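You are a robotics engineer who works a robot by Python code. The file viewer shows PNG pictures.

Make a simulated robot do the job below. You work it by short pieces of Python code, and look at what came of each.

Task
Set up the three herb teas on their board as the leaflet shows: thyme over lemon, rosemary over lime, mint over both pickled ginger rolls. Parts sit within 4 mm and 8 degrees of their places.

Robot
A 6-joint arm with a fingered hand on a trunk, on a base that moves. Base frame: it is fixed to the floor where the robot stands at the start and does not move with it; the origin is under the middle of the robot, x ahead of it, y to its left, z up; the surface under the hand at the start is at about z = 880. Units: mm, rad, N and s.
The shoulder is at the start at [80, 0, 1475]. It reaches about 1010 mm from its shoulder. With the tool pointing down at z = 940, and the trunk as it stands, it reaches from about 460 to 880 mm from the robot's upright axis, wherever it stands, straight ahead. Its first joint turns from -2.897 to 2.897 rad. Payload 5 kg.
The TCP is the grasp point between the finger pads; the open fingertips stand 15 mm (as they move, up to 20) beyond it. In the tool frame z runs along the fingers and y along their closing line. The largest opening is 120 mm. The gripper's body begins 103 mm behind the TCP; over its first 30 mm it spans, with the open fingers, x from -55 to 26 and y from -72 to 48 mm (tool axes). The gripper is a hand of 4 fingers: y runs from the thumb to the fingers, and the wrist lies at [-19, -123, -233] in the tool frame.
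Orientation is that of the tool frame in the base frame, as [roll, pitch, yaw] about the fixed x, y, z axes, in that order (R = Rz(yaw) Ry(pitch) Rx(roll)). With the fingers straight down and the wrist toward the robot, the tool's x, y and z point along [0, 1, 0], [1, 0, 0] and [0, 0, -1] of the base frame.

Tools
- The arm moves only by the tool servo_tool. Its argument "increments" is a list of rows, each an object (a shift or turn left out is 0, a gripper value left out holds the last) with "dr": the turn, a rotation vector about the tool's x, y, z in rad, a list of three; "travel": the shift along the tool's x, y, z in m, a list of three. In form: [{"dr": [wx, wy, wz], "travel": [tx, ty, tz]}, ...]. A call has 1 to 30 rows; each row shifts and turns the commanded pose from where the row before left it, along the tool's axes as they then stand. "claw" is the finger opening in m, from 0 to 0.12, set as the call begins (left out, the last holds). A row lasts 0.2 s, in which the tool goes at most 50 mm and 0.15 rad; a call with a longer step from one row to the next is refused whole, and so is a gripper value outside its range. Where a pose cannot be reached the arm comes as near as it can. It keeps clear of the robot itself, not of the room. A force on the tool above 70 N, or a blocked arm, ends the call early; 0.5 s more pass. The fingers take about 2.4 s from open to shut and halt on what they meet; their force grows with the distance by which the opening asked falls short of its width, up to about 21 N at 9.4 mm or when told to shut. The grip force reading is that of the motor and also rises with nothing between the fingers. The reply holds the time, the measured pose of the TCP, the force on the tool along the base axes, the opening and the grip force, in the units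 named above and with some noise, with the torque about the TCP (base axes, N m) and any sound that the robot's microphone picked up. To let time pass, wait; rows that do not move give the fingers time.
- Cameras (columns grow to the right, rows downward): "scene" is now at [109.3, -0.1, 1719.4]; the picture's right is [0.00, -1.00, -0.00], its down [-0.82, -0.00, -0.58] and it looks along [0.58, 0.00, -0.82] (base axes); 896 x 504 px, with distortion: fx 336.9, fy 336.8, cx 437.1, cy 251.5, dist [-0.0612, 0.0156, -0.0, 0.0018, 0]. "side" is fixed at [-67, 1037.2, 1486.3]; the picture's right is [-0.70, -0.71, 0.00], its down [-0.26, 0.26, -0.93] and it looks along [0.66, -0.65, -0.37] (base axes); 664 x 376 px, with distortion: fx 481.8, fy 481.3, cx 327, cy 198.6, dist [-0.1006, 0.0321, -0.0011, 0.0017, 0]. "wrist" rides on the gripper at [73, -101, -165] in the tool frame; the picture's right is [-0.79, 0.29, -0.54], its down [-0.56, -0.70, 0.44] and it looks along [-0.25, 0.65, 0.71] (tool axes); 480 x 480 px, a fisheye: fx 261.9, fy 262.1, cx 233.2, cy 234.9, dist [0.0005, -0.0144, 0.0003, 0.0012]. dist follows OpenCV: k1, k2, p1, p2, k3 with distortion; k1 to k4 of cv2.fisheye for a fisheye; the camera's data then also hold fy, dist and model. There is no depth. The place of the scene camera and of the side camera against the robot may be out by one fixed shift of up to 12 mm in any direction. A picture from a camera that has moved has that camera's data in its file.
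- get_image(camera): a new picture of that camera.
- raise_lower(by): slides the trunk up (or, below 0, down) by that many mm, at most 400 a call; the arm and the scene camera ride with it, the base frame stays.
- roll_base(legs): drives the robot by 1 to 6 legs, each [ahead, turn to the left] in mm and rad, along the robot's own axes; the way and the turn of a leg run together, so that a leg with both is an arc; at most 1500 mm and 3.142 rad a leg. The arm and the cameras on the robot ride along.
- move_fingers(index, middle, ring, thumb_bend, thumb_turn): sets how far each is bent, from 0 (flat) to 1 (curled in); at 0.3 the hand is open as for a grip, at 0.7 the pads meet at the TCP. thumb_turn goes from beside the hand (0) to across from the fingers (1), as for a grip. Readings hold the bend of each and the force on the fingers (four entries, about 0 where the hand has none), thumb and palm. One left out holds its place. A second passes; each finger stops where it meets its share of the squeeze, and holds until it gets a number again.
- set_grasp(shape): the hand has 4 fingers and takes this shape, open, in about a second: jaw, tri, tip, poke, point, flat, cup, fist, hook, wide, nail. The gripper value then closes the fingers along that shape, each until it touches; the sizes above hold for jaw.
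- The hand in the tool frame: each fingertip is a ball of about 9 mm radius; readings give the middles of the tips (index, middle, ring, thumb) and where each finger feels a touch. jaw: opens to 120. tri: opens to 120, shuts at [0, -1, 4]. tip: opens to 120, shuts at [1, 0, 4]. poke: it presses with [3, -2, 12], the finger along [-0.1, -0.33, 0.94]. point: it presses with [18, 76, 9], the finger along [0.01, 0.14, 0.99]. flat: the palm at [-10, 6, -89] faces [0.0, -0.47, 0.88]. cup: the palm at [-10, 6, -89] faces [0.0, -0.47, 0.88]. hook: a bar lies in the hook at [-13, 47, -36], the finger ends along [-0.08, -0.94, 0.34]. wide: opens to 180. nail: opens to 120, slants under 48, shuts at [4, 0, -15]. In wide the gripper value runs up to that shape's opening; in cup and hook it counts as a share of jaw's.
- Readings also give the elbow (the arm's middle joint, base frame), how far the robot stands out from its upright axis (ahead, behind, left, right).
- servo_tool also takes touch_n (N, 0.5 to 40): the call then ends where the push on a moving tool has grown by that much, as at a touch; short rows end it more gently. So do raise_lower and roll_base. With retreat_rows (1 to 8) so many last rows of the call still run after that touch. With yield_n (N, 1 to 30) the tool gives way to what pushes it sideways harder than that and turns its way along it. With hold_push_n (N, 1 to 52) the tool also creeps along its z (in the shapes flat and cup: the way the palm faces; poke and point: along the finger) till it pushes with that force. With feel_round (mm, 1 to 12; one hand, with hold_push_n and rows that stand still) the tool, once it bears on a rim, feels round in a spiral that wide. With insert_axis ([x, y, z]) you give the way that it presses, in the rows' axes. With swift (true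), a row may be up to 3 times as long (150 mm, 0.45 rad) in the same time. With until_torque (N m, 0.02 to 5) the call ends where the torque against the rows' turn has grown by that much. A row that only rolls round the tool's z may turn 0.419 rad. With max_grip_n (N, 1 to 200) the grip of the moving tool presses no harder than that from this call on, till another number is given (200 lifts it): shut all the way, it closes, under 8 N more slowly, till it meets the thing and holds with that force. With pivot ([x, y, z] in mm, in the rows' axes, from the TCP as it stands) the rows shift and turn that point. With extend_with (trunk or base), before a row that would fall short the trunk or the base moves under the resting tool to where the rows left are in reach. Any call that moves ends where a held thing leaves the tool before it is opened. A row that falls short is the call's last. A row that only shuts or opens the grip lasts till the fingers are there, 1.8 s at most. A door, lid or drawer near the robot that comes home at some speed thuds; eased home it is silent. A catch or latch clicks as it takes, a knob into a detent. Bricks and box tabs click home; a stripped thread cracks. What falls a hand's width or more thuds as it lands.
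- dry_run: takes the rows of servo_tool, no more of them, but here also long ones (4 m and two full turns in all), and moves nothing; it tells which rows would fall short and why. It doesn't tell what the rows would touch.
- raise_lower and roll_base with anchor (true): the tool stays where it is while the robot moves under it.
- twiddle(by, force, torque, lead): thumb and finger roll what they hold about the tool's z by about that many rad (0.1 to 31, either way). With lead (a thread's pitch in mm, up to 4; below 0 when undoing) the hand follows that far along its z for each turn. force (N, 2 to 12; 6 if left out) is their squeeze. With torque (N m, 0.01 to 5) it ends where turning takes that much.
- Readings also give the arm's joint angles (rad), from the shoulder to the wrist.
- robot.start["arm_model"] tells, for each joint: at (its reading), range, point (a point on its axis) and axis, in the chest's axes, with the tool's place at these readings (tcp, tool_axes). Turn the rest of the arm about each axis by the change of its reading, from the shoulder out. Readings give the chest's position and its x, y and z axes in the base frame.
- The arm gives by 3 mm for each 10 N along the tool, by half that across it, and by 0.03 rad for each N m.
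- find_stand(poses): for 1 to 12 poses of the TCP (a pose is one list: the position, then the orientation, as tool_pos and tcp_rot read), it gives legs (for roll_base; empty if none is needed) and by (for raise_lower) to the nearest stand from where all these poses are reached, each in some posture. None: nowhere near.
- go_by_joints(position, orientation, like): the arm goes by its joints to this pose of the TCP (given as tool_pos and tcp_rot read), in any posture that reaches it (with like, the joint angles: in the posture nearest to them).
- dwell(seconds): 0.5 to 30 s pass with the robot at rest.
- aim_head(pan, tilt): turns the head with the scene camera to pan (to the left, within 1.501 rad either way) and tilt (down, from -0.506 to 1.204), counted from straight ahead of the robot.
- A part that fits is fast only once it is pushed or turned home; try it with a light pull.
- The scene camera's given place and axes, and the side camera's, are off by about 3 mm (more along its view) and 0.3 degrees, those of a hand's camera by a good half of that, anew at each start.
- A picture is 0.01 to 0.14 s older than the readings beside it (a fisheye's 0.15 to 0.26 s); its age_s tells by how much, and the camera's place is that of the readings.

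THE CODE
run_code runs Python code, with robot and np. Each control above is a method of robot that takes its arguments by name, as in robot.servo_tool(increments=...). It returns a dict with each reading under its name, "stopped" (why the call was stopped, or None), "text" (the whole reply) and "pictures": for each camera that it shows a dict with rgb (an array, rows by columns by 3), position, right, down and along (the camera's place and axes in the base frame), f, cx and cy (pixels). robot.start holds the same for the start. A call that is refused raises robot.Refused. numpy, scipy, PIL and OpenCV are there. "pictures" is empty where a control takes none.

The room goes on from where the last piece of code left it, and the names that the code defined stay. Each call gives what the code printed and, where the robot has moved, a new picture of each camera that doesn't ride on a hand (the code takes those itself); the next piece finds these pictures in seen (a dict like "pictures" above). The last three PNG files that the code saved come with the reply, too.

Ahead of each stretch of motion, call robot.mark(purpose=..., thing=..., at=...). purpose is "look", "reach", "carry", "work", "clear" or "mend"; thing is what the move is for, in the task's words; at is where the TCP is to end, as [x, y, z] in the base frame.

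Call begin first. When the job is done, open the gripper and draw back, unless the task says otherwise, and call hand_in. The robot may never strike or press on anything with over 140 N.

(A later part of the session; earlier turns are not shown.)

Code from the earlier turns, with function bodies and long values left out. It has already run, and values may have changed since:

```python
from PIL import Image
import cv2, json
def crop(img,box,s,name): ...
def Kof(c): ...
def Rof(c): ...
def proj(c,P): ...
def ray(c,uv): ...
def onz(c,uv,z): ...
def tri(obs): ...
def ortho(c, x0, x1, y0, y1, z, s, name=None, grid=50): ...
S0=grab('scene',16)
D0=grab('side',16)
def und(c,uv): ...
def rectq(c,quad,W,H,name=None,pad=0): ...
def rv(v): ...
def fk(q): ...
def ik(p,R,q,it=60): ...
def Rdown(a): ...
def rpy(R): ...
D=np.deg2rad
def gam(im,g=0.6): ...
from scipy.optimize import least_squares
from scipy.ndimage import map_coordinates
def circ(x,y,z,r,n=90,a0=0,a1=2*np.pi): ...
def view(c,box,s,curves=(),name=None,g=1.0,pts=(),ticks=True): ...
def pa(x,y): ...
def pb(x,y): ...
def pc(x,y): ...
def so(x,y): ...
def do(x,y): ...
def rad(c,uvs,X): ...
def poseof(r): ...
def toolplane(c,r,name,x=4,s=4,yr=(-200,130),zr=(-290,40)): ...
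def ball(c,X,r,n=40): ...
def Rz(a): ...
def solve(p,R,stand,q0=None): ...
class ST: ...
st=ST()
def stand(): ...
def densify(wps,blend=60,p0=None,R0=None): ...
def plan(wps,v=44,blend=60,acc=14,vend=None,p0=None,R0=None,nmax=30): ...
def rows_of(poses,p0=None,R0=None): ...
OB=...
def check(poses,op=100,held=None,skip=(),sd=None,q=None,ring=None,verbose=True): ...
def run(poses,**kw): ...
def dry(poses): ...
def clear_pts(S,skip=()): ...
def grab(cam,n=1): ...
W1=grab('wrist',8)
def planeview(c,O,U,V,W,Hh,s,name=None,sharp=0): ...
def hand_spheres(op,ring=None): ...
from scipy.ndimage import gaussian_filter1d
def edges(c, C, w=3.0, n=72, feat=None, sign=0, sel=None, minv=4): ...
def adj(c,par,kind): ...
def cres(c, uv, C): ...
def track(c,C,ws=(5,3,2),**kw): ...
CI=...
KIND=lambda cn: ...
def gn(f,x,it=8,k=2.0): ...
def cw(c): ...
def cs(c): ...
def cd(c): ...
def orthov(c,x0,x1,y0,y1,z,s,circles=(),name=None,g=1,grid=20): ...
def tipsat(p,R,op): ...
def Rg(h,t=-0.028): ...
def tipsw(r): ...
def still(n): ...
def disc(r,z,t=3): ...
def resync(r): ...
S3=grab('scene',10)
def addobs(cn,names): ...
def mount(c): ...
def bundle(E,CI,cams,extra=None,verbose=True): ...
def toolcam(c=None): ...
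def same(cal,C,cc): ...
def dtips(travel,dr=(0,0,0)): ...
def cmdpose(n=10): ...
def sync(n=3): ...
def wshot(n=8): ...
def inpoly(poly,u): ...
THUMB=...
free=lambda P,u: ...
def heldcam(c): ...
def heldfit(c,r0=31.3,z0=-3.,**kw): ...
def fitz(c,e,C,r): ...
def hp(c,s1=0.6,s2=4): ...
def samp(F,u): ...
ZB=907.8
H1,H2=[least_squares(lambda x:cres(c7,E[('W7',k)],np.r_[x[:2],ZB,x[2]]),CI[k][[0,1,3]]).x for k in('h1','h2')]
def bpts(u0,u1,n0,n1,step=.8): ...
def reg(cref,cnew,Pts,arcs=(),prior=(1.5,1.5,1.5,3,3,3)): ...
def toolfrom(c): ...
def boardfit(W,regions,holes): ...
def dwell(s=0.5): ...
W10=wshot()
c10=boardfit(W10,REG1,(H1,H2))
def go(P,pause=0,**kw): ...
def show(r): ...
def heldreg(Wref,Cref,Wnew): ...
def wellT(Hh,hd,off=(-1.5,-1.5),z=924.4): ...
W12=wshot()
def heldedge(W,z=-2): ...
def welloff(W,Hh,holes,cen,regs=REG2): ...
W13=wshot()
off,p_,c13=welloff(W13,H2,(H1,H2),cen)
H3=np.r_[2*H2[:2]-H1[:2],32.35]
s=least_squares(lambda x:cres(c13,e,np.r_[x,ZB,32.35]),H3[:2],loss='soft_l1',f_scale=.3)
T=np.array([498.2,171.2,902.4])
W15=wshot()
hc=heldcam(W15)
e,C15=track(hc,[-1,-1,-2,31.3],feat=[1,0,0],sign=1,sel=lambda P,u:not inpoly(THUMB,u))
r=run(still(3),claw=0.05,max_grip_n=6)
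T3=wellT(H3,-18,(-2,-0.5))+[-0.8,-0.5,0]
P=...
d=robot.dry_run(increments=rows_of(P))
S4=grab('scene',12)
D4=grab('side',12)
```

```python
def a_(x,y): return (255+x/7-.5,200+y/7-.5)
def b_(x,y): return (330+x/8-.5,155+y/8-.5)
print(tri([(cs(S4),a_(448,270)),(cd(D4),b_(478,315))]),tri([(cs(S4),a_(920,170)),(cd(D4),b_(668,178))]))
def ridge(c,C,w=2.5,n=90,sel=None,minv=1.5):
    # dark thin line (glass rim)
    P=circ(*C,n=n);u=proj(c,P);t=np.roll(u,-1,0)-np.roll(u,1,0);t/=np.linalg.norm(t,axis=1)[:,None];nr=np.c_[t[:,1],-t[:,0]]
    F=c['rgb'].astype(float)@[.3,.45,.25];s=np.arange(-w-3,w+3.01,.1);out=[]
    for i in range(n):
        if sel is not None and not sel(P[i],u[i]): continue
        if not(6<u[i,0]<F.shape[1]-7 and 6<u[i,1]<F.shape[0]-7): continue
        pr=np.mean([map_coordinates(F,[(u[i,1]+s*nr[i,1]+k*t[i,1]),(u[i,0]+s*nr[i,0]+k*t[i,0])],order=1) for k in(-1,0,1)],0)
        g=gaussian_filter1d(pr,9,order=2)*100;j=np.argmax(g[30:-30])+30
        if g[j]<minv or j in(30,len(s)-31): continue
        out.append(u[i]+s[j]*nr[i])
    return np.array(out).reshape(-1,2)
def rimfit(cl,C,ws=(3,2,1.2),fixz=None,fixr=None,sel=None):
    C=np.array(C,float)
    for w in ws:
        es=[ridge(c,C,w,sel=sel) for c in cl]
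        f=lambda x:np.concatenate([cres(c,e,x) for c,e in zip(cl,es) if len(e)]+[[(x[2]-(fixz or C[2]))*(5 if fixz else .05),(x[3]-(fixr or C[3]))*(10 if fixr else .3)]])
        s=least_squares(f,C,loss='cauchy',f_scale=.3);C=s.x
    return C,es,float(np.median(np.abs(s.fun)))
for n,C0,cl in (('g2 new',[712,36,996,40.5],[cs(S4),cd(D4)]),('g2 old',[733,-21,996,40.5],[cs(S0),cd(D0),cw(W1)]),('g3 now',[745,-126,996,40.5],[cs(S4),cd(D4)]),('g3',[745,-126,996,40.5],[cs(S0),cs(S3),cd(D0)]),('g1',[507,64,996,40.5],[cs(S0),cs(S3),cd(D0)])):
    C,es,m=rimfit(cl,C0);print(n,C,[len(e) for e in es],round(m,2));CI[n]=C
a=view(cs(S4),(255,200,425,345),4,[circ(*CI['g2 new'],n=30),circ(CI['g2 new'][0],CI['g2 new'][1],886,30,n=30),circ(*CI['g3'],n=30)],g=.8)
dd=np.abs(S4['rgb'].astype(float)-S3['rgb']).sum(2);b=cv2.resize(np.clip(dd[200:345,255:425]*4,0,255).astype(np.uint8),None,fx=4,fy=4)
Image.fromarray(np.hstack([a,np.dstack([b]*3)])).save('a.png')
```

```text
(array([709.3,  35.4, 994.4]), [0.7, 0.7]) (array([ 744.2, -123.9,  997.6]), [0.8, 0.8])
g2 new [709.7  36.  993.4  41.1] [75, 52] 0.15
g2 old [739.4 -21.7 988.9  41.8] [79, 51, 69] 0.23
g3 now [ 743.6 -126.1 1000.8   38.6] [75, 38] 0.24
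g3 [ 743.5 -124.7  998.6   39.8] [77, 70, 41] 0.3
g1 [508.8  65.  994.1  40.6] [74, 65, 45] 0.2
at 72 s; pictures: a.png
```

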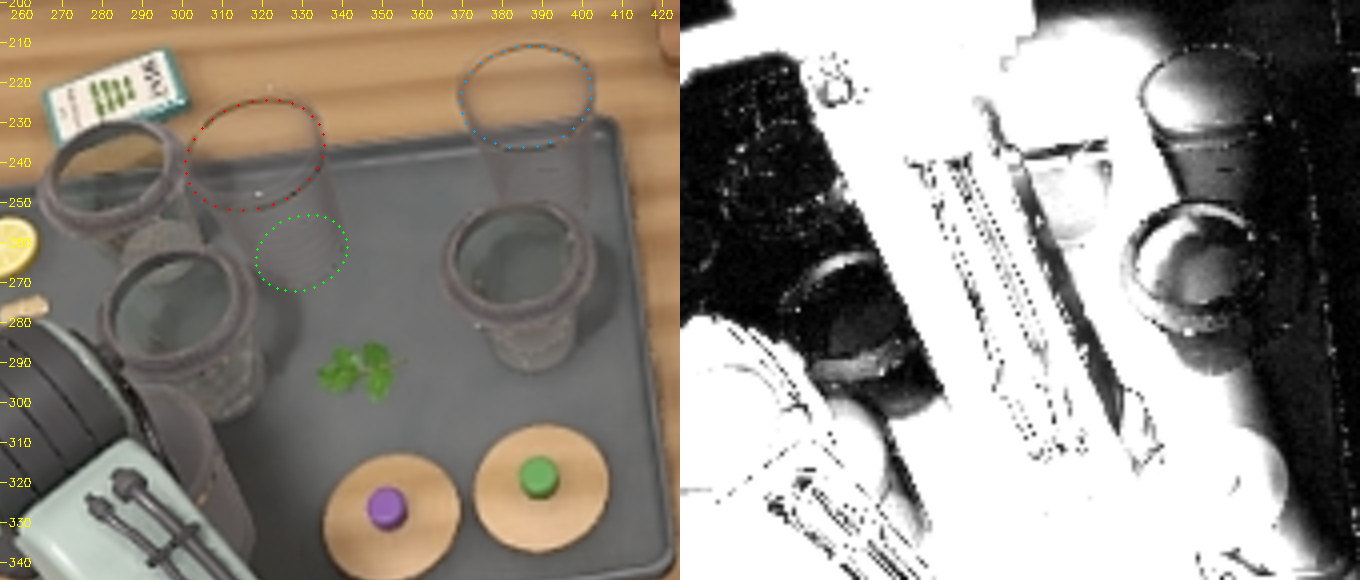

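```python
OB['g2']=(709.5,36,42,997)
P=plan([(st.p+[0,0,50],None,30),([530,205,1045],Rg(62,0),60),([720,110,1072],Rg(35,0),150),([880,-400,1068],Rg(-14,0),100),(T3+[0,0,45],Rg(-18,0),30),(T3+[0,0,4],Rg(-18,0))],v=46,acc=11,vend=8)
check(P,op=58,held=disc(32,8))
r=go(P,pause=2 if len(P)<29 else 0)
if len(P)>=29: dwell()
W16=wshot();print(heldedge(W16));cen=heldreg(W15,C15,W16)
c13b=c13
def reg2(cref,cnew,Pts,arcs=()): return reg(cref,cnew,Pts,arcs)
REG3=np.vstack([bpts(80,160,-66,-46),bpts(210,262,-68,-44)])
c=reg(c13,cw(W16),REG3)
es={}
for n,Hh in(('2',H2),('3',H3)):
    C=np.r_[Hh[:2],ZB,32.35];e=edges(c,C,3,120,feat=[1,0,0],sign=-1,sel=free,minv=3);es[n]=e
    s=least_squares(lambda x:cres(c,e,np.r_[x,ZB,32.35]),Hh[:2],loss='cauchy',f_scale=.3);print(n,len(e),s.x-Hh[:2],np.median(np.abs(s.fun)))
p_,R_=toolfrom(c);print(p_,st.p)
view(c,(30,180,330,410),3.6,[circ(H2[0],H2[1],ZB,H2[2],n=60),circ(H3[0],H3[1],ZB,H3[2],n=60)],name='a.png',g=.7,pts=np.vstack(list(es.values())))
```

```text
28 rows; ik err 0.0 q4 0.59..2.09 q6 -1.85..-0.94 q2min 0.14 dqmax 0.19 | near: {'hand-g1': (23, 0), 'hand-wall': (20, 27), 'hand-top': (19, 0), 'held-g1': (33, 0), 'held-top': (22, 0)}
t 78.1 pos [957.5, -498.5, 929.1] err [ 1.  -0.5  0.7] F [0.0, 0.2, 0.0] open 56.0 grip 6.6 ff [2.2, 3.4, 0.0, 0.0, 5.6, 0.1] cz 1386.5  {'mean force': [-0.15, 0.03, -0.29], 'touch': [[9.7, 29.7, 5.3], [-9.8, 28.8, 3.8], None, [0.4, -32.3, 3.8]]}
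[-2.4 -0.2]
held: ncc0 0.83 shift [  2.1   0.    1.8 -17.4  -1.4  -5.5] sd [0.3 0.2 0.5 5.8 5.8 2.3] centre [-2.  -0.1 -0.2]
reg [-2.   0.6  1.6  2.5 -8.4  2.9] sd [0.2 0.2 0.1 1.2 1.  0.9] ncc 0.89
2 120 [-0.2 -0.5] 0.21378552278755625
3 36 [-0.3  0.6] 0.13031636375015843
[ 958.3 -495.7  925.7] [ 956.5 -498.   928.4]
at 78 s; pictures: scene, side, a.png
```

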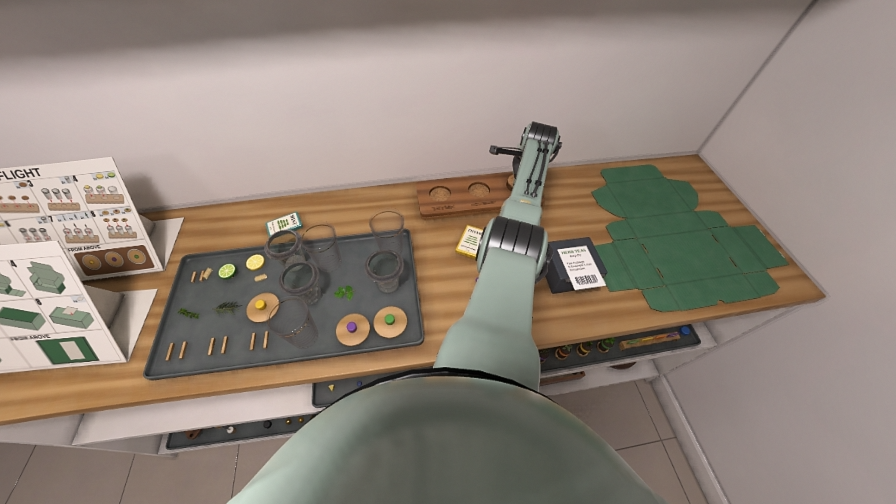

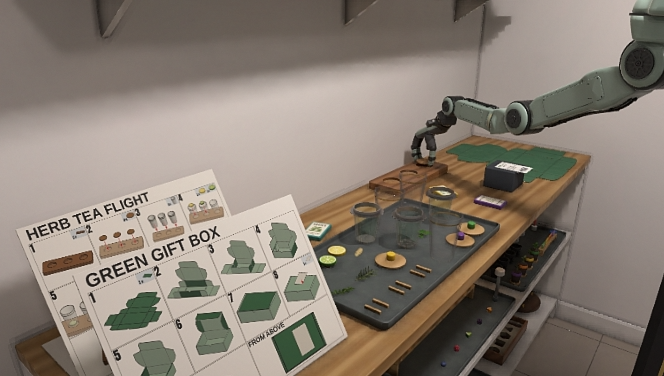

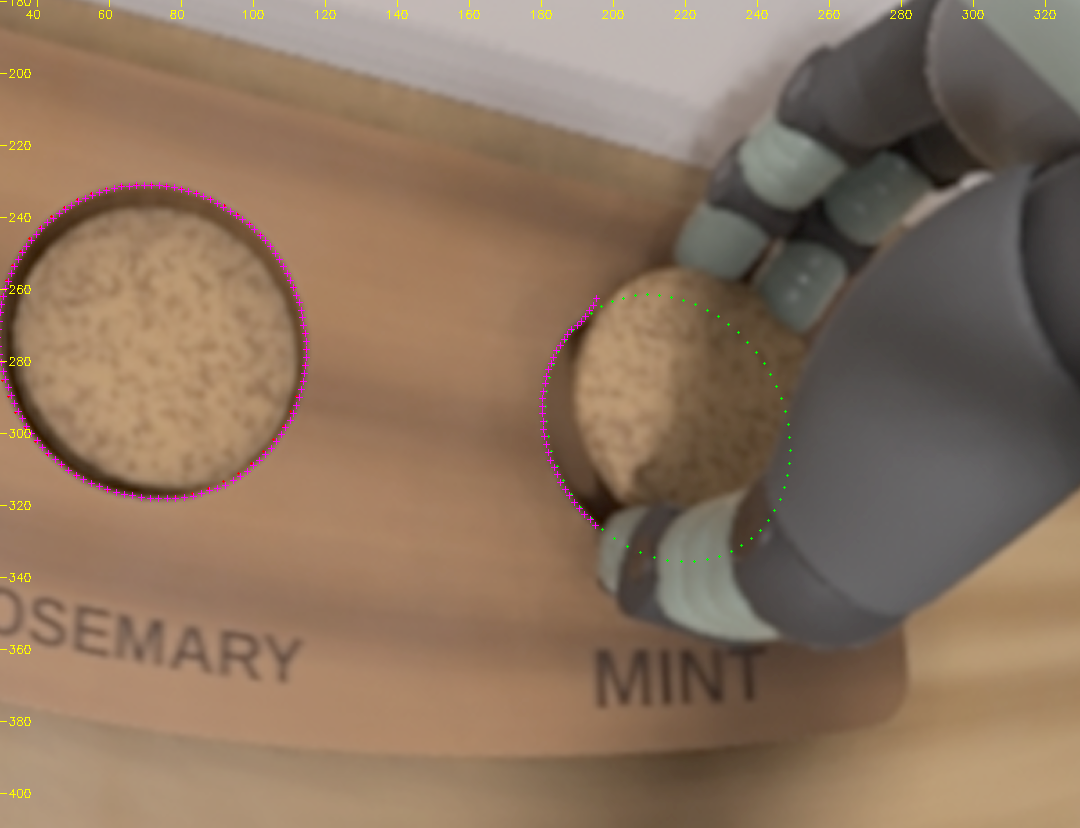

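```python
def arcfit(W,holes,c0=None,pr=(5,5,5,2,2,2)):
    c=c0 or cw(W);b=cw(W)
    for w in(3,2):
        arcs=[]
        for Hh in holes:
            C=np.r_[Hh[:2],ZB,32.35];e=edges(c,C,w,120,feat=[1,0,0],sign=-1,sel=free,minv=3);arcs.append((e,C))
        s=least_squares(lambda x:np.concatenate([cres(adj(b,x,'wrist'),e,C)/.25*np.sqrt(min(1,30/len(e))) for e,C in arcs]+[x/np.array(pr)]),np.zeros(6),loss='soft_l1',f_scale=2)
        c=adj(b,s.x,'wrist')
    print('arcfit',s.x,[round(float(np.std(cres(c,e,C))),2) for e,C in arcs],[round(float(np.mean(cres(c,e,C))),2) for e,C in arcs],'tcp',toolfrom(c)[0],'cmd',W['cmd'][0],'read',W['r']['tool_pos']);return c
arcfit(W10,(H1,H2),c10);arcfit(W12,(H1,H2,H3));arcfit(W13,(H1,H2,H3),c13);c16=arcfit(W16,(H2,H3),c)
```

```text
arcfit [-2.2 -1.1  0.1  0.6  0.9 -1.5] [0.32, 0.12] [-0.05, 0.02] tcp [ 932.  -259.9  924.2] cmd [ 931.7 -261.7  924.4] read [932.3, -261.9, 924.4]
arcfit [-1.5 -1.8 -1.1 -3.3  2.2 -1.9] [0.24, 0.23, 0.09] [-0.2, -0.13, -0.01] tcp [ 945.7 -377.6  931. ] cmd [ 944.4 -379.   929.4] read [946.2, -379.1, 930.0]
arcfit [-2.4 -2.  -0.4 -3.4  1.3 -2.5] [0.28, 0.31, 0.1] [-0.19, -0.17, -0.01] tcp [ 944.1 -379.   924. ] cmd [ 943.7 -381.5  924.1] read [944.1, -381.3, 923.6]
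arcfit [-4.3 -1.2 -1.2 -1.7  7.1 -2.9] [0.19, 0.32] [-0.12, -0.09] tcp [ 957.5 -495.1  928.8] cmd [ 956.5 -498.   928.4] read [957.5, -498.5, 929.1]
at 78 s; pictures: none, as the robot has not moved
```

```python
cen=np.array([-2.2,-0.15,-1.3])
r=go([(st.p+[-0.2,-0.8,-4.4],st.R)],pause=2)
W17=wshot();c17=arcfit(W17,(H2,H3));p_,R_=toolfrom(c17);off=(p_+R_@Rdown(0).T@cen)[:2]-H3[:2];print('offset',off)
if np.linalg.norm(off)>0.7:
    r=go([(st.p-np.r_[off,0],st.R)],pause=2)
    W17=wshot();c17=arcfit(W17,(H2,H3));p_,R_=toolfrom(c17);off=(p_+R_@Rdown(0).T@cen)[:2]-H3[:2];print('offset',off)
if np.linalg.norm(off)<0.8:
    PLACE3=(st.p.copy(),st.R.copy(),p_)
    robot.mark(purpose='clear',thing='third cork coaster',at=st.p.tolist())
    r=run(still(2),claw=0.073)
    W18=wshot();view(cw(W18),(20,200,310,400),3.5,name='a.png',g=.7)
```

```text
t 78.8 pos [958.0, -498.1, 923.4] err [ 1.7  0.7 -0.6] F [0.0, 0.0, 0.0] open 56.0 grip 6.0 ff [2.3, 3.4, 0.0, 0.1, 5.6, 0.0] cz 1386.5  {'mean force': [0.4, -0.04, -0.03], 'touch': [[10.0, 29.0, 4.6], [-10.3, 28.4, 3.5], None, [0.1, -31.6, 4.1]]}
arcfit [-4.2 -1.4 -1.  -2.7  9.1 -4.6] [0.19, 0.33] [-0.14, -0.13] tcp [ 957.3 -495.9  924.2] cmd [ 956.3 -498.8  924. ] read [958.0, -498.1, 923.4]
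offset [-0.2  0.3]
t 80.4 pos [958.0, -498.1, 923.4] err [ 1.7  0.7 -0.6] F [0.4, 0.2, 0.1] open 73.4 grip 0.1 ff [0.0, 0.0, 0.0, 0.0, 0.0, 0.1] cz 1386.5  {'mean force': [-0.07, -0.02, 0.09]}
at 80 s; pictures: scene, side, a.png
```

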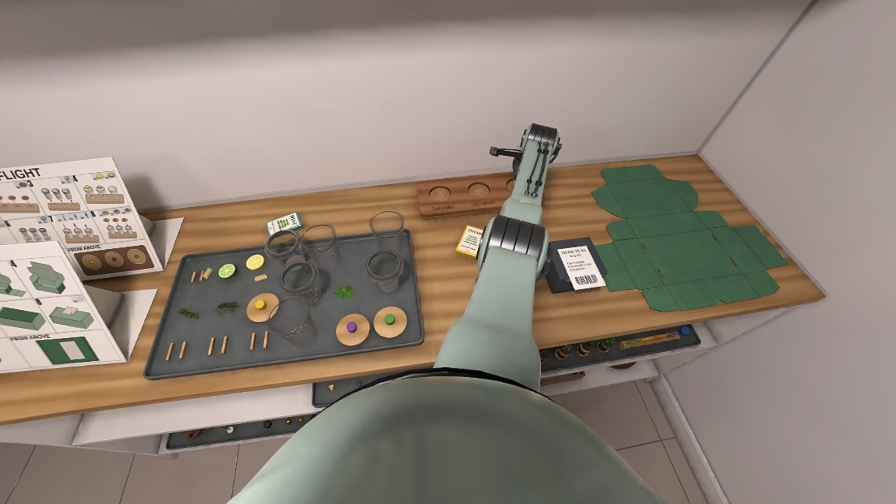

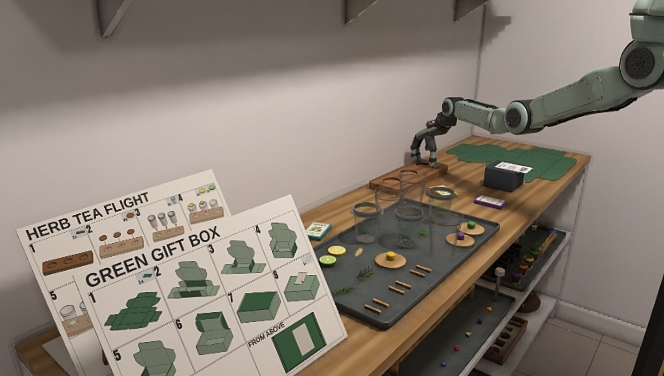

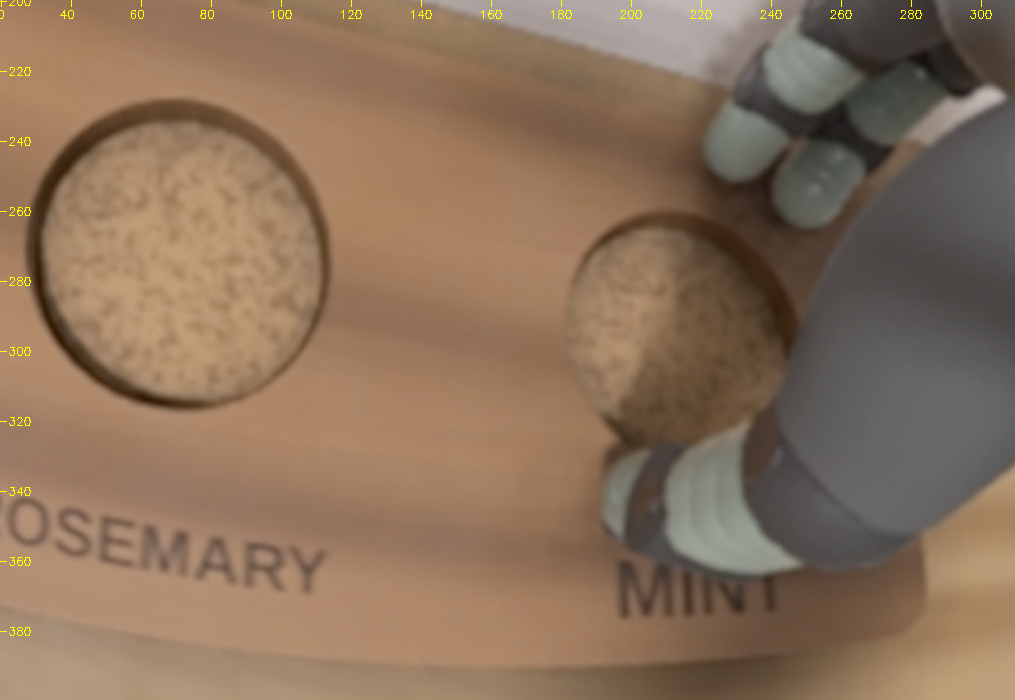

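```python
WELL=[np.array(v) for v in [(930.5,-263.4),(942.4,-380.7),(954.9,-498.2)]]
S5=grab('scene',12);D5=grab('side',12)
for n,C0,cl in (('g2',[710,36,996,41],[cs(S5),cd(D5)]),('g3',[745,-126,996,41],[cs(S5),cs(S0),cd(D5)]),('g1',[507,64,996,41],[cs(S5),cs(S0),cd(D5)])):
    C,es,m=rimfit(cl,C0,fixz=995.5,fixr=40.6);print(n,C,[len(e) for e in es],round(m,2));CI[n]=C
    print('   scene only',rimfit([cs(S5)],C,fixz=995.5,fixr=40.6)[0])
def glass_s(top=20,h=110,r1=41.5,r0=30):
    return np.vstack([disc(r1+(r0-r1)*t,-top+h*t+(-3 if t==1 else 0)) for t in np.linspace(0,1,6)])
G=glass_s()
for dz in(0,60):
    sd=stand()[:3]+(1386.5+dz,);print('trunk',sd[3])
    p0=np.array([508,65,975.]);R0=Rg(60,0)
    q=solve(p0,R0,sd)[0]
    P=plan([(p0+[0,0,45],None,30),([560,150,1095],Rg(50,0)@rv([-.08,0,0]),50),([700,90,1110],Rg(30,0),100),([900,-440,1110],Rg(-15,0),80),(np.r_[WELL[2],1005],Rg(-18,0))],p0=p0,R0=R0,v=40)
    check(P,op=80,held=G,skip=('g1','g2','g3'),sd=sd,q=q)
    p0=np.array([508,65,975.]);R0=Rg(70,0)
    P=plan([([515,75,1105],Rg(60,0)@rv([-.12,0,0]),40),([700,-100,1110],Rg(20,0),100),([900,-440,1110],Rg(-15,0),80),(np.r_[WELL[2],1005],Rg(-18,0))],p0=p0,R0=R0,v=40)
    check(P,op=80,held=G,skip=('g1','g2','g3'),sd=sd,q=q)
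```

```text
g2 [707.8  35.6 995.5  41. ] [79, 60] 0.3
   scene only [707.8  35.4 995.5  40.9]
g3 [ 743.2 -125.4  997.6   40.6] [71, 74, 40] 0.26
   scene only [ 768.8 -121.2  970.5   40.6]
g1 [508.7  64.9 994.1  40.6] [63, 74, 45] 0.18
   scene only [516.2  72.2 980.   40.6]
trunk 1386.5
27 rows; ik err 0.0 q4 0.82..2.35 q6 -1.95..-1.16 q2min 0.12 dqmax 0.16 | near: {'hand-i2': (22, 0), 'hand-wall': (18, 26), 'held-i1': (31, 6), 'held-i2': (10, 3), 'held-top': (19, 0)}
25 rows; ik err 28.9 q4 0.82..2.44 q6 -2.01..-1.16 q2min 0.14 dqmax 0.16 | near: {'hand-i2': (30, 0), 'hand-wall': (18, 24), 'held-i2': (20, 0), 'held-top': (18, 0)}
trunk 1446.5
27 rows; ik err 0.0 q4 0.67..2.27 q6 -1.80..-1.00 q2min 0.02 dqmax 0.19 | near: {'hand-i2': (22, 0), 'hand-wall': (18, 26), 'held-i1': (31, 6), 'held-i2': (10, 3), 'held-top': (19, 0)}
25 rows; ik err 0.0 q4 0.67..2.39 q6 -1.91..-1.00 q2min 0.04 dqmax 0.19 | near: {'hand-i2': (30, 0), 'hand-wall': (18, 24), 'held-i2': (20, 0), 'held-top': (18, 0)}
at 80 s; pictures: none, as the robot has not moved
```

```python
T=np.array([744.0,-126.0,975.]);hd=-45
robot.mark(purpose='reach',thing='first glass',at=T.tolist())
P=plan([([945,-485,1060],Rg(-20,0),70),(T+[10,-15,85],Rg(hd,0),60),(T+[0,0,40],Rg(hd,0),20),(T,Rg(hd,0))],v=44,acc=14,vend=8)
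check(P,op=102,skip=('g3',))
r=go(P,pause=1,claw=0.102)
W=wshot();hc=heldcam(W)
notthumb=lambda P,u: not inpoly(THUMB,u)
view(hc,(120,190,340,400),5,[circ(0,0,20.5,40.6,60),circ(0,0,-89,30,40)],name='a.png',g=.8)
```

```text
18 rows; ik err 0.0 q4 0.64..1.86 q6 -1.98..-0.98 q2min 0.43 dqmax 0.18 | near: {'hand-i3': (20, 17), 'hand-wall': (12, 0)}
t 84.4 pos [743.2, -125.6, 976.3] err [-0.8  0.4  1.3] F [0.5, 0.3, 1.5] open 102.8 grip 0.0 ff [0.0, 0.0, 1.3, 0.0, 0.0, 0.1] cz 1386.6  {'touch': [None, None, [-35.4, 19.3, -33.6], None]}
at 84 s; pictures: scene, side, a.png
```

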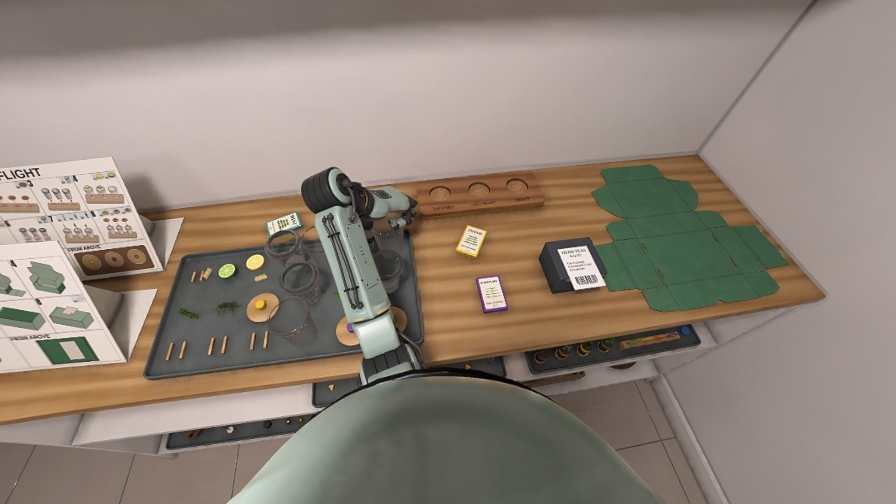

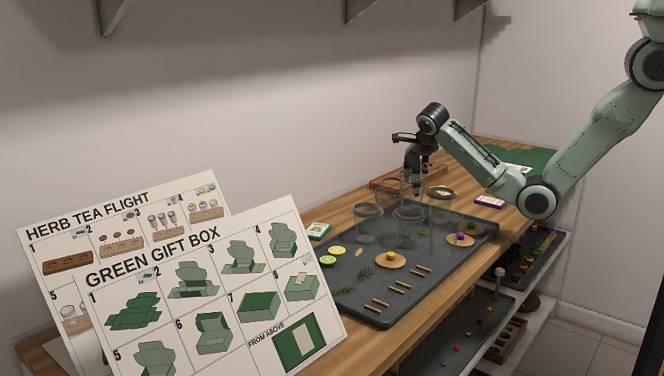

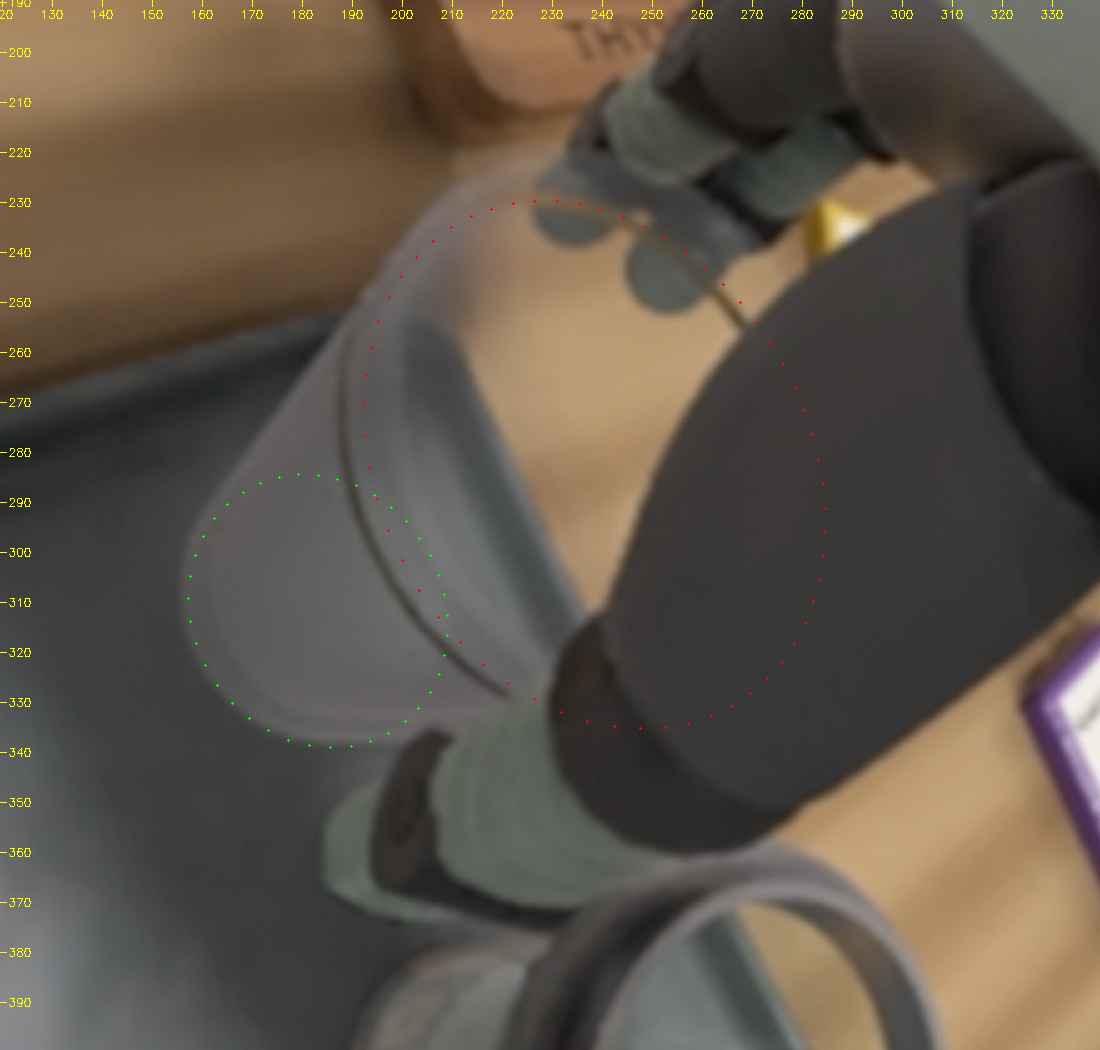

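```python
def ringfit(W,z0,r=None,C0=None):
    hc=heldcam(W);C=np.array(C0 if C0 is not None else [-2,2,z0,40.6],float)
    for w in(4,2.5,1.5):
        e=ridge(hc,C,w,n=120,sel=lambda P,u: cv2.pointPolygonTest(np.array(THUMB,np.float32),(float(u[0]),float(u[1])),True)<-3,minv=.8)
        s=least_squares(lambda x:np.r_[cres(hc,e,x),(x[2]-z0)*.5,(x[3]-(r or 40.6))*(5 if r else .3)],C,loss='soft_l1',f_scale=.3);C=s.x
    print('ring',C,len(e),'med %.2f'%np.median(np.abs(s.fun)));return C,e
Cg,e=ringfit(W,19.5)
def silfit(W,zb,rb=30.,C0=(0,0),sel=None):
    hc=heldcam(W);C=np.r_[C0,zb,rb]
    for w in(4,2):
        e=edges(hc,C,w,120,feat=[.3,.4,.3],sign=0,sel=lambda P,u:((P[0]-C[0])*-.81+(P[1]-C[1])*.59>3) and not inpoly(THUMB,u),minv=1.5)
        s=least_squares(lambda x:np.r_[cres(hc,e,np.r_[x[:2],zb,x[2]]),(x[2]-rb)*.5],C[[0,1,3]],loss='soft_l1',f_scale=.3);C=np.r_[s.x[:2],zb,s.x[2]]
    print('bottom',C,len(e),'med %.2f'%np.median(np.abs(s.fun)));return C,e
Cb,e2=silfit(W,-90)
WG0=W
view(hc,(140,200,300,360),6,[circ(*Cg,n=60),circ(*Cb,n=40),circ(Cg[0],Cg[1],33.6,42.5,n=60)],name='a.png',g=.8)
for k in('g1','g2','g3'): OB[k]=OB[k][:2]+(43.5,1011)
```

```text
ring [-0.8  3.1 19.5 40.4] 36 med 0.11
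bottom [  2.1   1.2 -90.   31.5] 55 med 0.20
at 84 s; pictures: a.png
```

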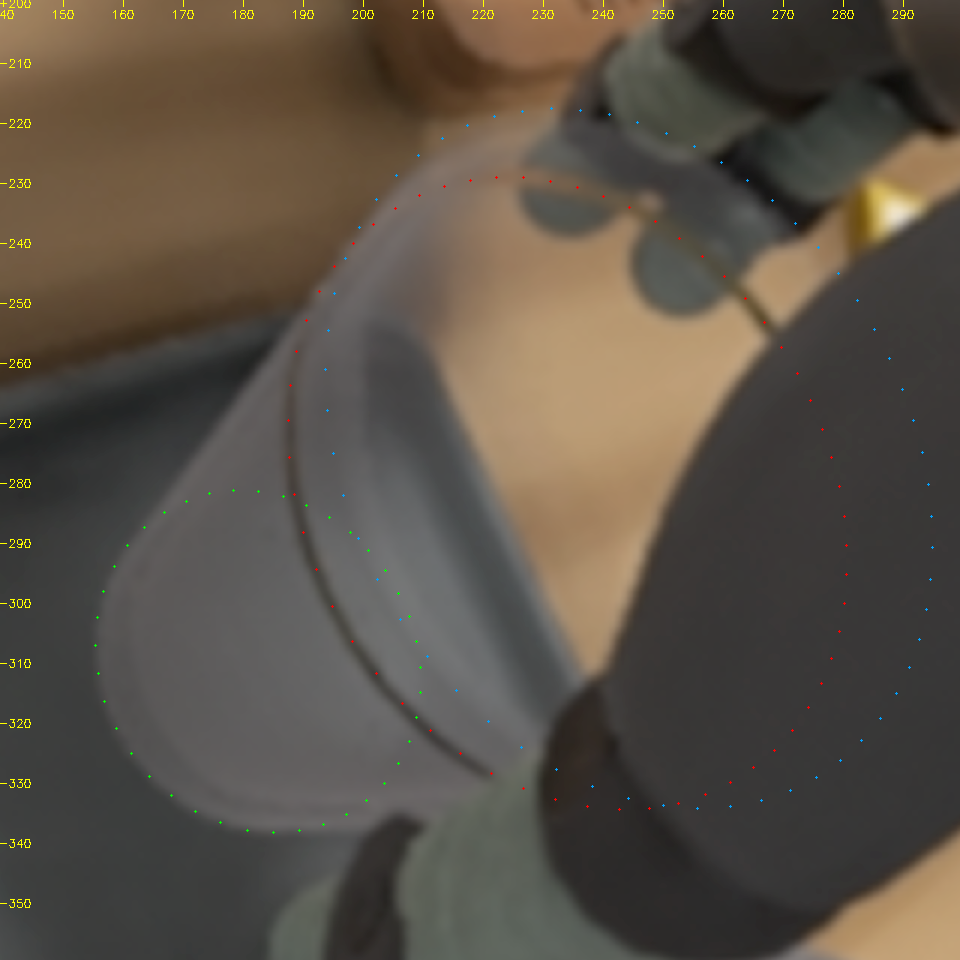

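```python
hc=heldcam(WG0)
s=least_squares(lambda x:np.r_[cres(hc,e,np.r_[x[0],x[1],x[2],x[3]]),cres(hc,e2,np.r_[x[0],x[1],-91.,x[4]]),(x[2]-19.5)*.1],[0,2,19.5,40.5,30.5],loss='soft_l1',f_scale=.3)
print(s.x,np.sqrt(np.diag(np.linalg.inv(s.jac.T@s.jac)))*.25,np.median(np.abs(s.fun)))
gx,gy,GZR,GRR,GRB=s.x
d=Rz(D(hd))@np.array([gx+1.5,gy+0.5,0]);print(d)
tg=st.p+d+[0,0,12]
r=go([(st.p+[0,0,5],st.R),(tg,st.R)],claw=0.098)
r=run(still(3),claw=0.06,max_grip_n=8)
print(r['fingertips'])
WG1=wshot();dz=r['tool_pos'][2]-976.3
Cg,e=ringfit(WG1,GZR-dz,GRR);Cb,e2=silfit(WG1,-91-dz,GRB,Cg[:2])
view(heldcam(WG1),(140,200,300,360),5,[circ(*Cg,n=60),circ(*Cb,n=40)],name='a.png',g=.8)
```

```text
[ 2.5  0.9 14.7 41.7 31.7] [0.2 0.1 0.3 0.1 0.2] 0.17999701333683515
[ 3.8 -1.8  0. ]
t 85.3 pos [748.1, -127.2, 986.5] err [ 0.3  0.6 -0.5] F [0.4, 0.2, -0.6] open 101.9 grip 5.9 ff [0.0, 0.0, 0.0, 0.0, 0.3, 0.0] cz 1386.5  
t 87.5 pos [747.8, -127.6, 987.1] err [-0.   0.2  0.1] F [0.8, 0.2, -0.1] open 73.2 grip 8.5 ff [2.6, 3.4, 0.1, 0.0, 6.2, 0.0] cz 1386.5  {'mean force': [-0.34, 0.12, 0.12], 'touch': [[9.8, 38.5, 4.0], [-9.3, 40.0, 3.7], None, [1.0, -37.5, 2.9]]}
[[12.5, 45.4, 5.0], [-10.8, 45.7, 5.3], [-32.9, -5.0, -77.8], [1.4, -45.9, 3.3]]
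ring [-3.3  1.2  4.  41.7] 21 med 0.43
bottom [   3.    -1.6 -101.8   32.2] 57 med 0.21
at 88 s; pictures: scene, side, a.png
```

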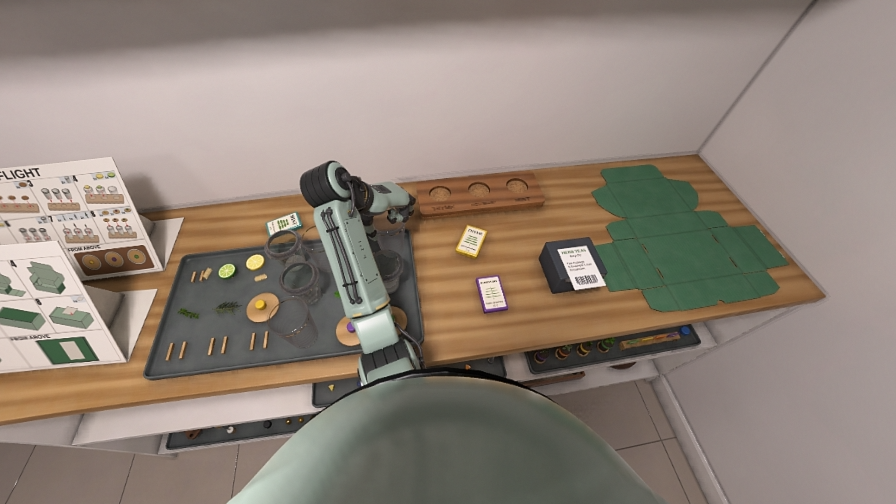

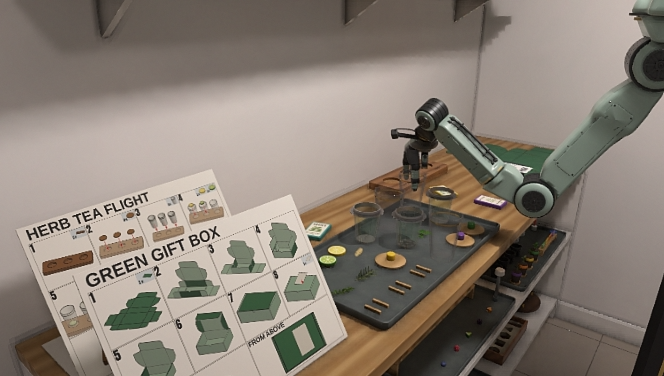

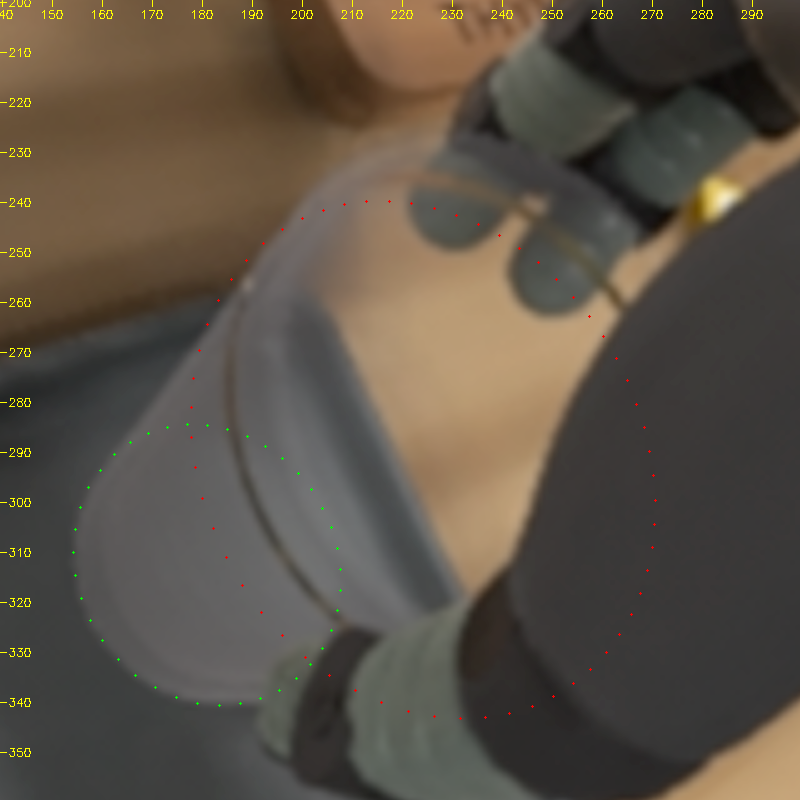

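```python
Cg,e=ringfit(WG1,8.5,40.6,[1.3,-1,8.5,40.6])
hc=heldcam(WG1)
for rb in(29.5,30,30.5,31):
    s=least_squares(lambda x:cres(hc,e2,np.r_[x,-102,rb]),[0,0.],loss='soft_l1',f_scale=.3);print(rb,s.x,np.median(np.abs(s.fun)).round(2))
print(least_squares(lambda x:cres(hc,e,x),Cg,loss='soft_l1',f_scale=.3).x)
# side silhouette line of the cone
def cone(x,y,tx=0,ty=0): return [circ(x+tx*t,y+ty*t,8.5-110.5*t,40.6-10.3*t,40) for t in np.linspace(-.12,1,8)]
view(hc,(140,200,300,360),5,cone(Cg[0],Cg[1]),name='a.png',g=.8)
```

```text
ring [ 1.5  0.4  8.2 40.6] 34 med 0.10
29.5 [0.4 0.2] 0.34
30 [ 0.8 -0.2] 0.28
30.5 [ 1.3 -0.5] 0.16
31 [ 1.8 -0.8] 0.12
[-17.3  13.3  36.7  33.2]
at 88 s; pictures: a.png
```

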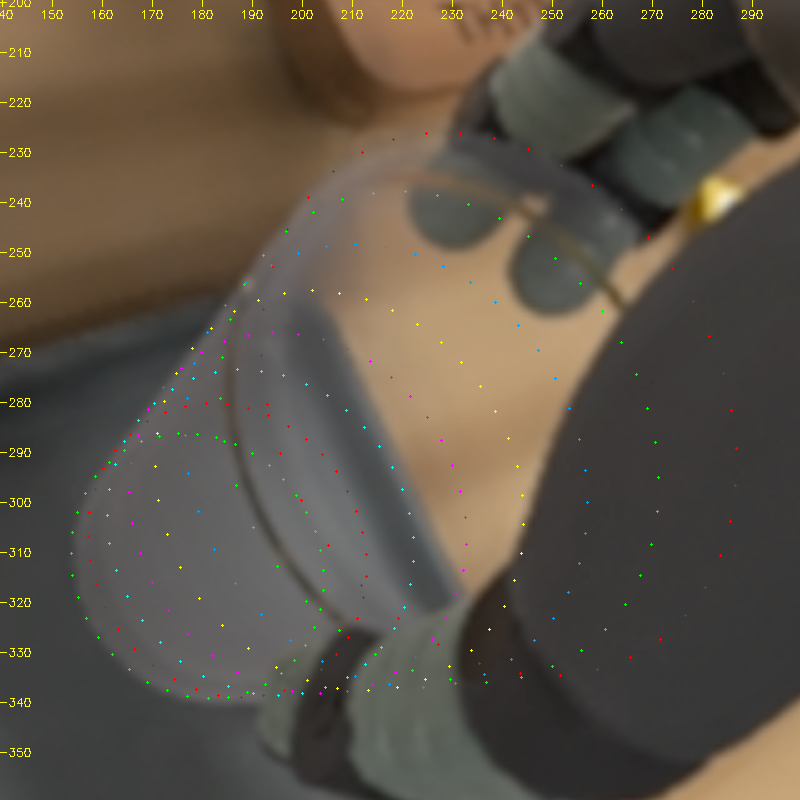

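```python
G=glass_s(top=21,h=123,r1=42.5,r0=31)
gb=np.array([1.6,-0.6]);hd=-18
T=np.r_[WELL[2]-Rz(D(hd))[:2,:2]@gb,1014]
robot.mark(purpose='carry',thing='first glass to the mint well',at=(T-[0,0,11]).tolist())
P=plan([(st.p+[6,-4,28],Rg(-38,0),20),([830,-270,1050],Rg(-22,0),90),(T+[-8,8,34],Rg(hd,0),30),(T,Rg(hd,0))],v=42,acc=9,vend=7)
check(P,op=78,held=G,skip=('g3',));OB.pop('g3')
r=go(P,pause=2)
WG2=wshot()
Cg,e=ringfit(WG2,8.2,40.6,[1.5,.4,8.2,40.6])
c=cw(WG2)
view(c,(20,220,260,420),5,[circ(H2[0],H2[1],ZB,H2[2],n=60),circ(H3[0],H3[1],ZB,H3[2],n=60)],name='a.png',g=.8)
```

```text
16 rows; ik err 0.0 q4 0.85..1.86 q6 -1.88..-1.19 q2min 0.45 dqmax 0.14 | near: {'hand-i3': (27, 0), 'hand-wall': (19, 15), 'held-i3': (28, 0), 'held-top': (11, 0)}
t 91.4 pos [955.1, -495.3, 1013.4] err [ 1.5  1.8 -0.6] F [0.1, -0.3, -3.0] open 73.2 grip 8.0 ff [2.9, 3.5, 0.1, 0.0, 6.2, 0.0] cz 1386.5  {'mean force': [-0.36, 0.08, -2.69], 'touch': [[10.0, 38.8, 3.2], [-8.8, 40.2, 3.4], None, [1.3, -37.9, 3.1]]}
ring [-3.2  0.6 16.3 40.6] 45 med 0.60
at 91 s; pictures: scene, side, a.png
```

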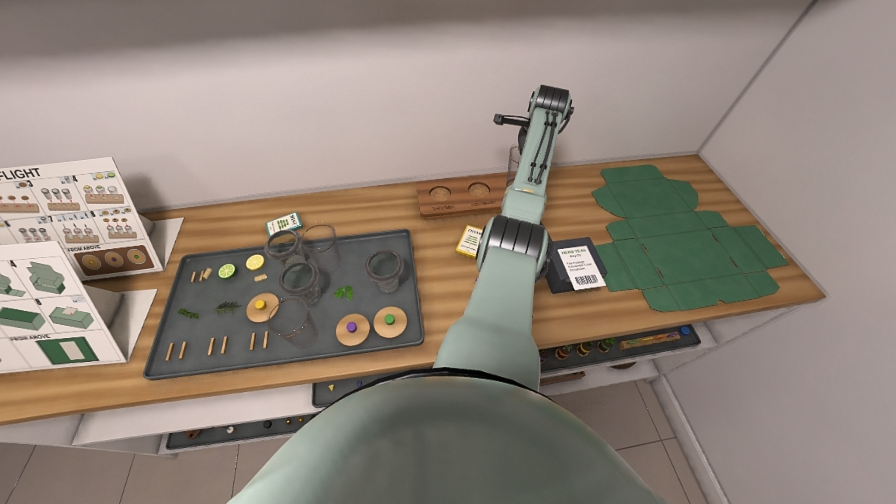

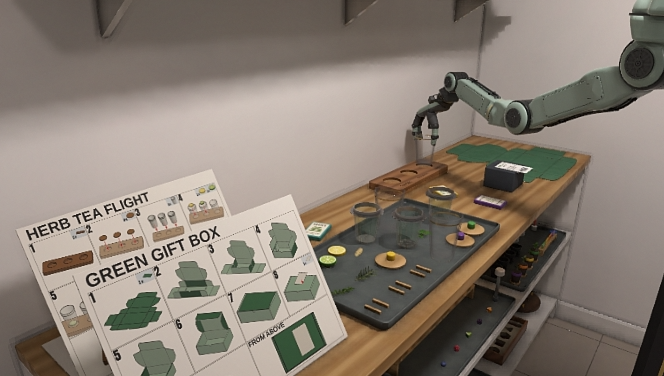

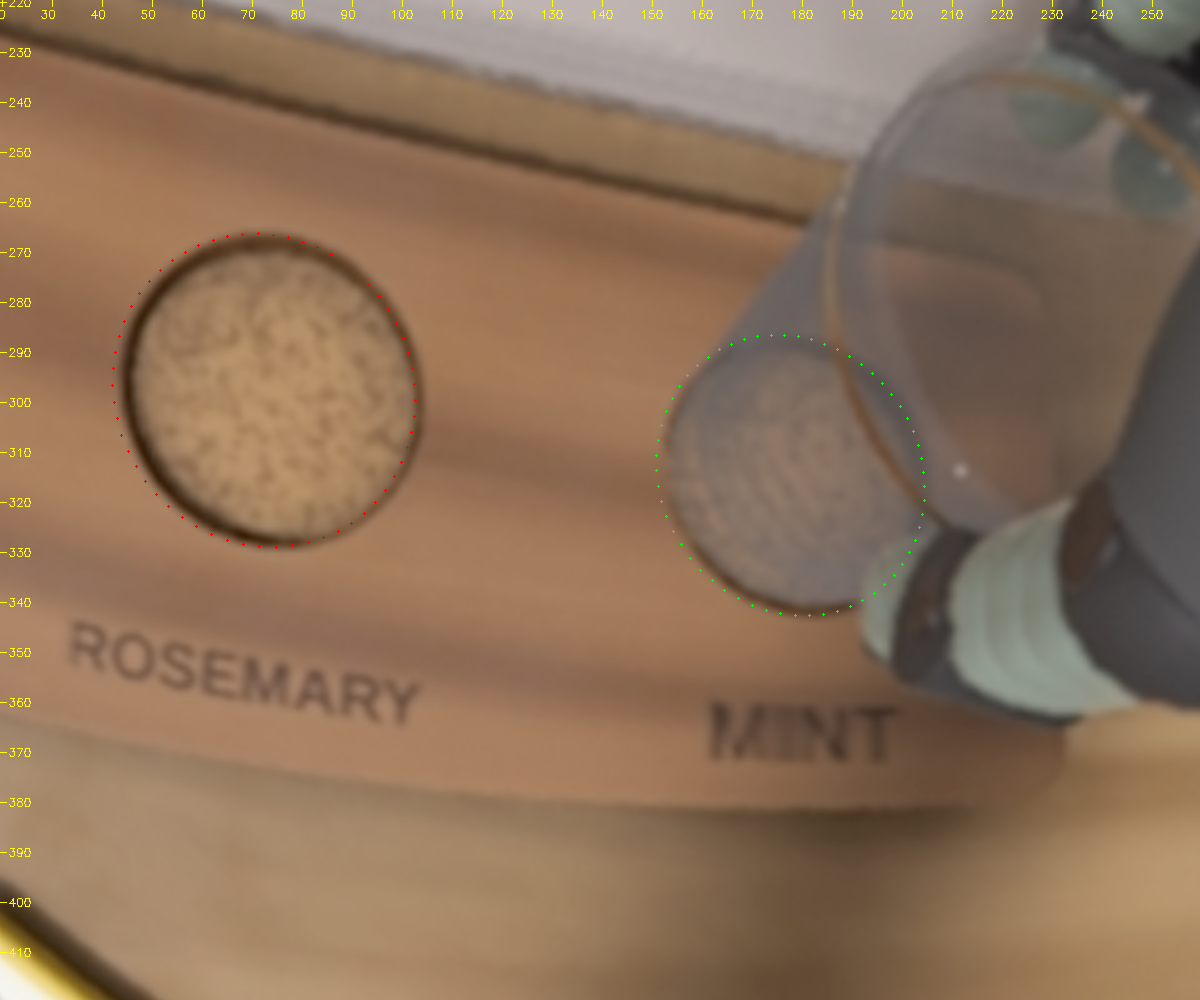

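```python
def glassoff(W,k,holes,gb,zb=-102):
    c=arcfit(W,holes);p_,R_=toolfrom(c);b=p_+R_@Rdown(0).T@np.r_[gb,zb];Hh=(H1,H2,H3)[k]
    print('foot',b,'offset',b[:2]-Hh[:2],'above board',round(b[2]-ZB,1));return b[:2]-Hh[:2],b,c
off,b,c=glassoff(WG2,2,(H2,H3),gb)
view(c,(140,275,220,355),10,[circ(H3[0],H3[1],ZB,H3[2],n=60),circ(*b,30.9,n=60)],name='a.png',g=.8)
```

```text
arcfit [-1.8 -1.1 -1.2 -1.9  1.5 -2.2] [0.26, 0.35] [-0.19, -0.33] tcp [ 955.3 -493.9 1013.6] cmd [ 953.6 -497.1 1014. ] read [955.1, -495.3, 1013.4]
foot [ 956.3 -494.9  911.6] offset [0.9 0.8] above board 3.8
at 91 s; pictures: a.png
```

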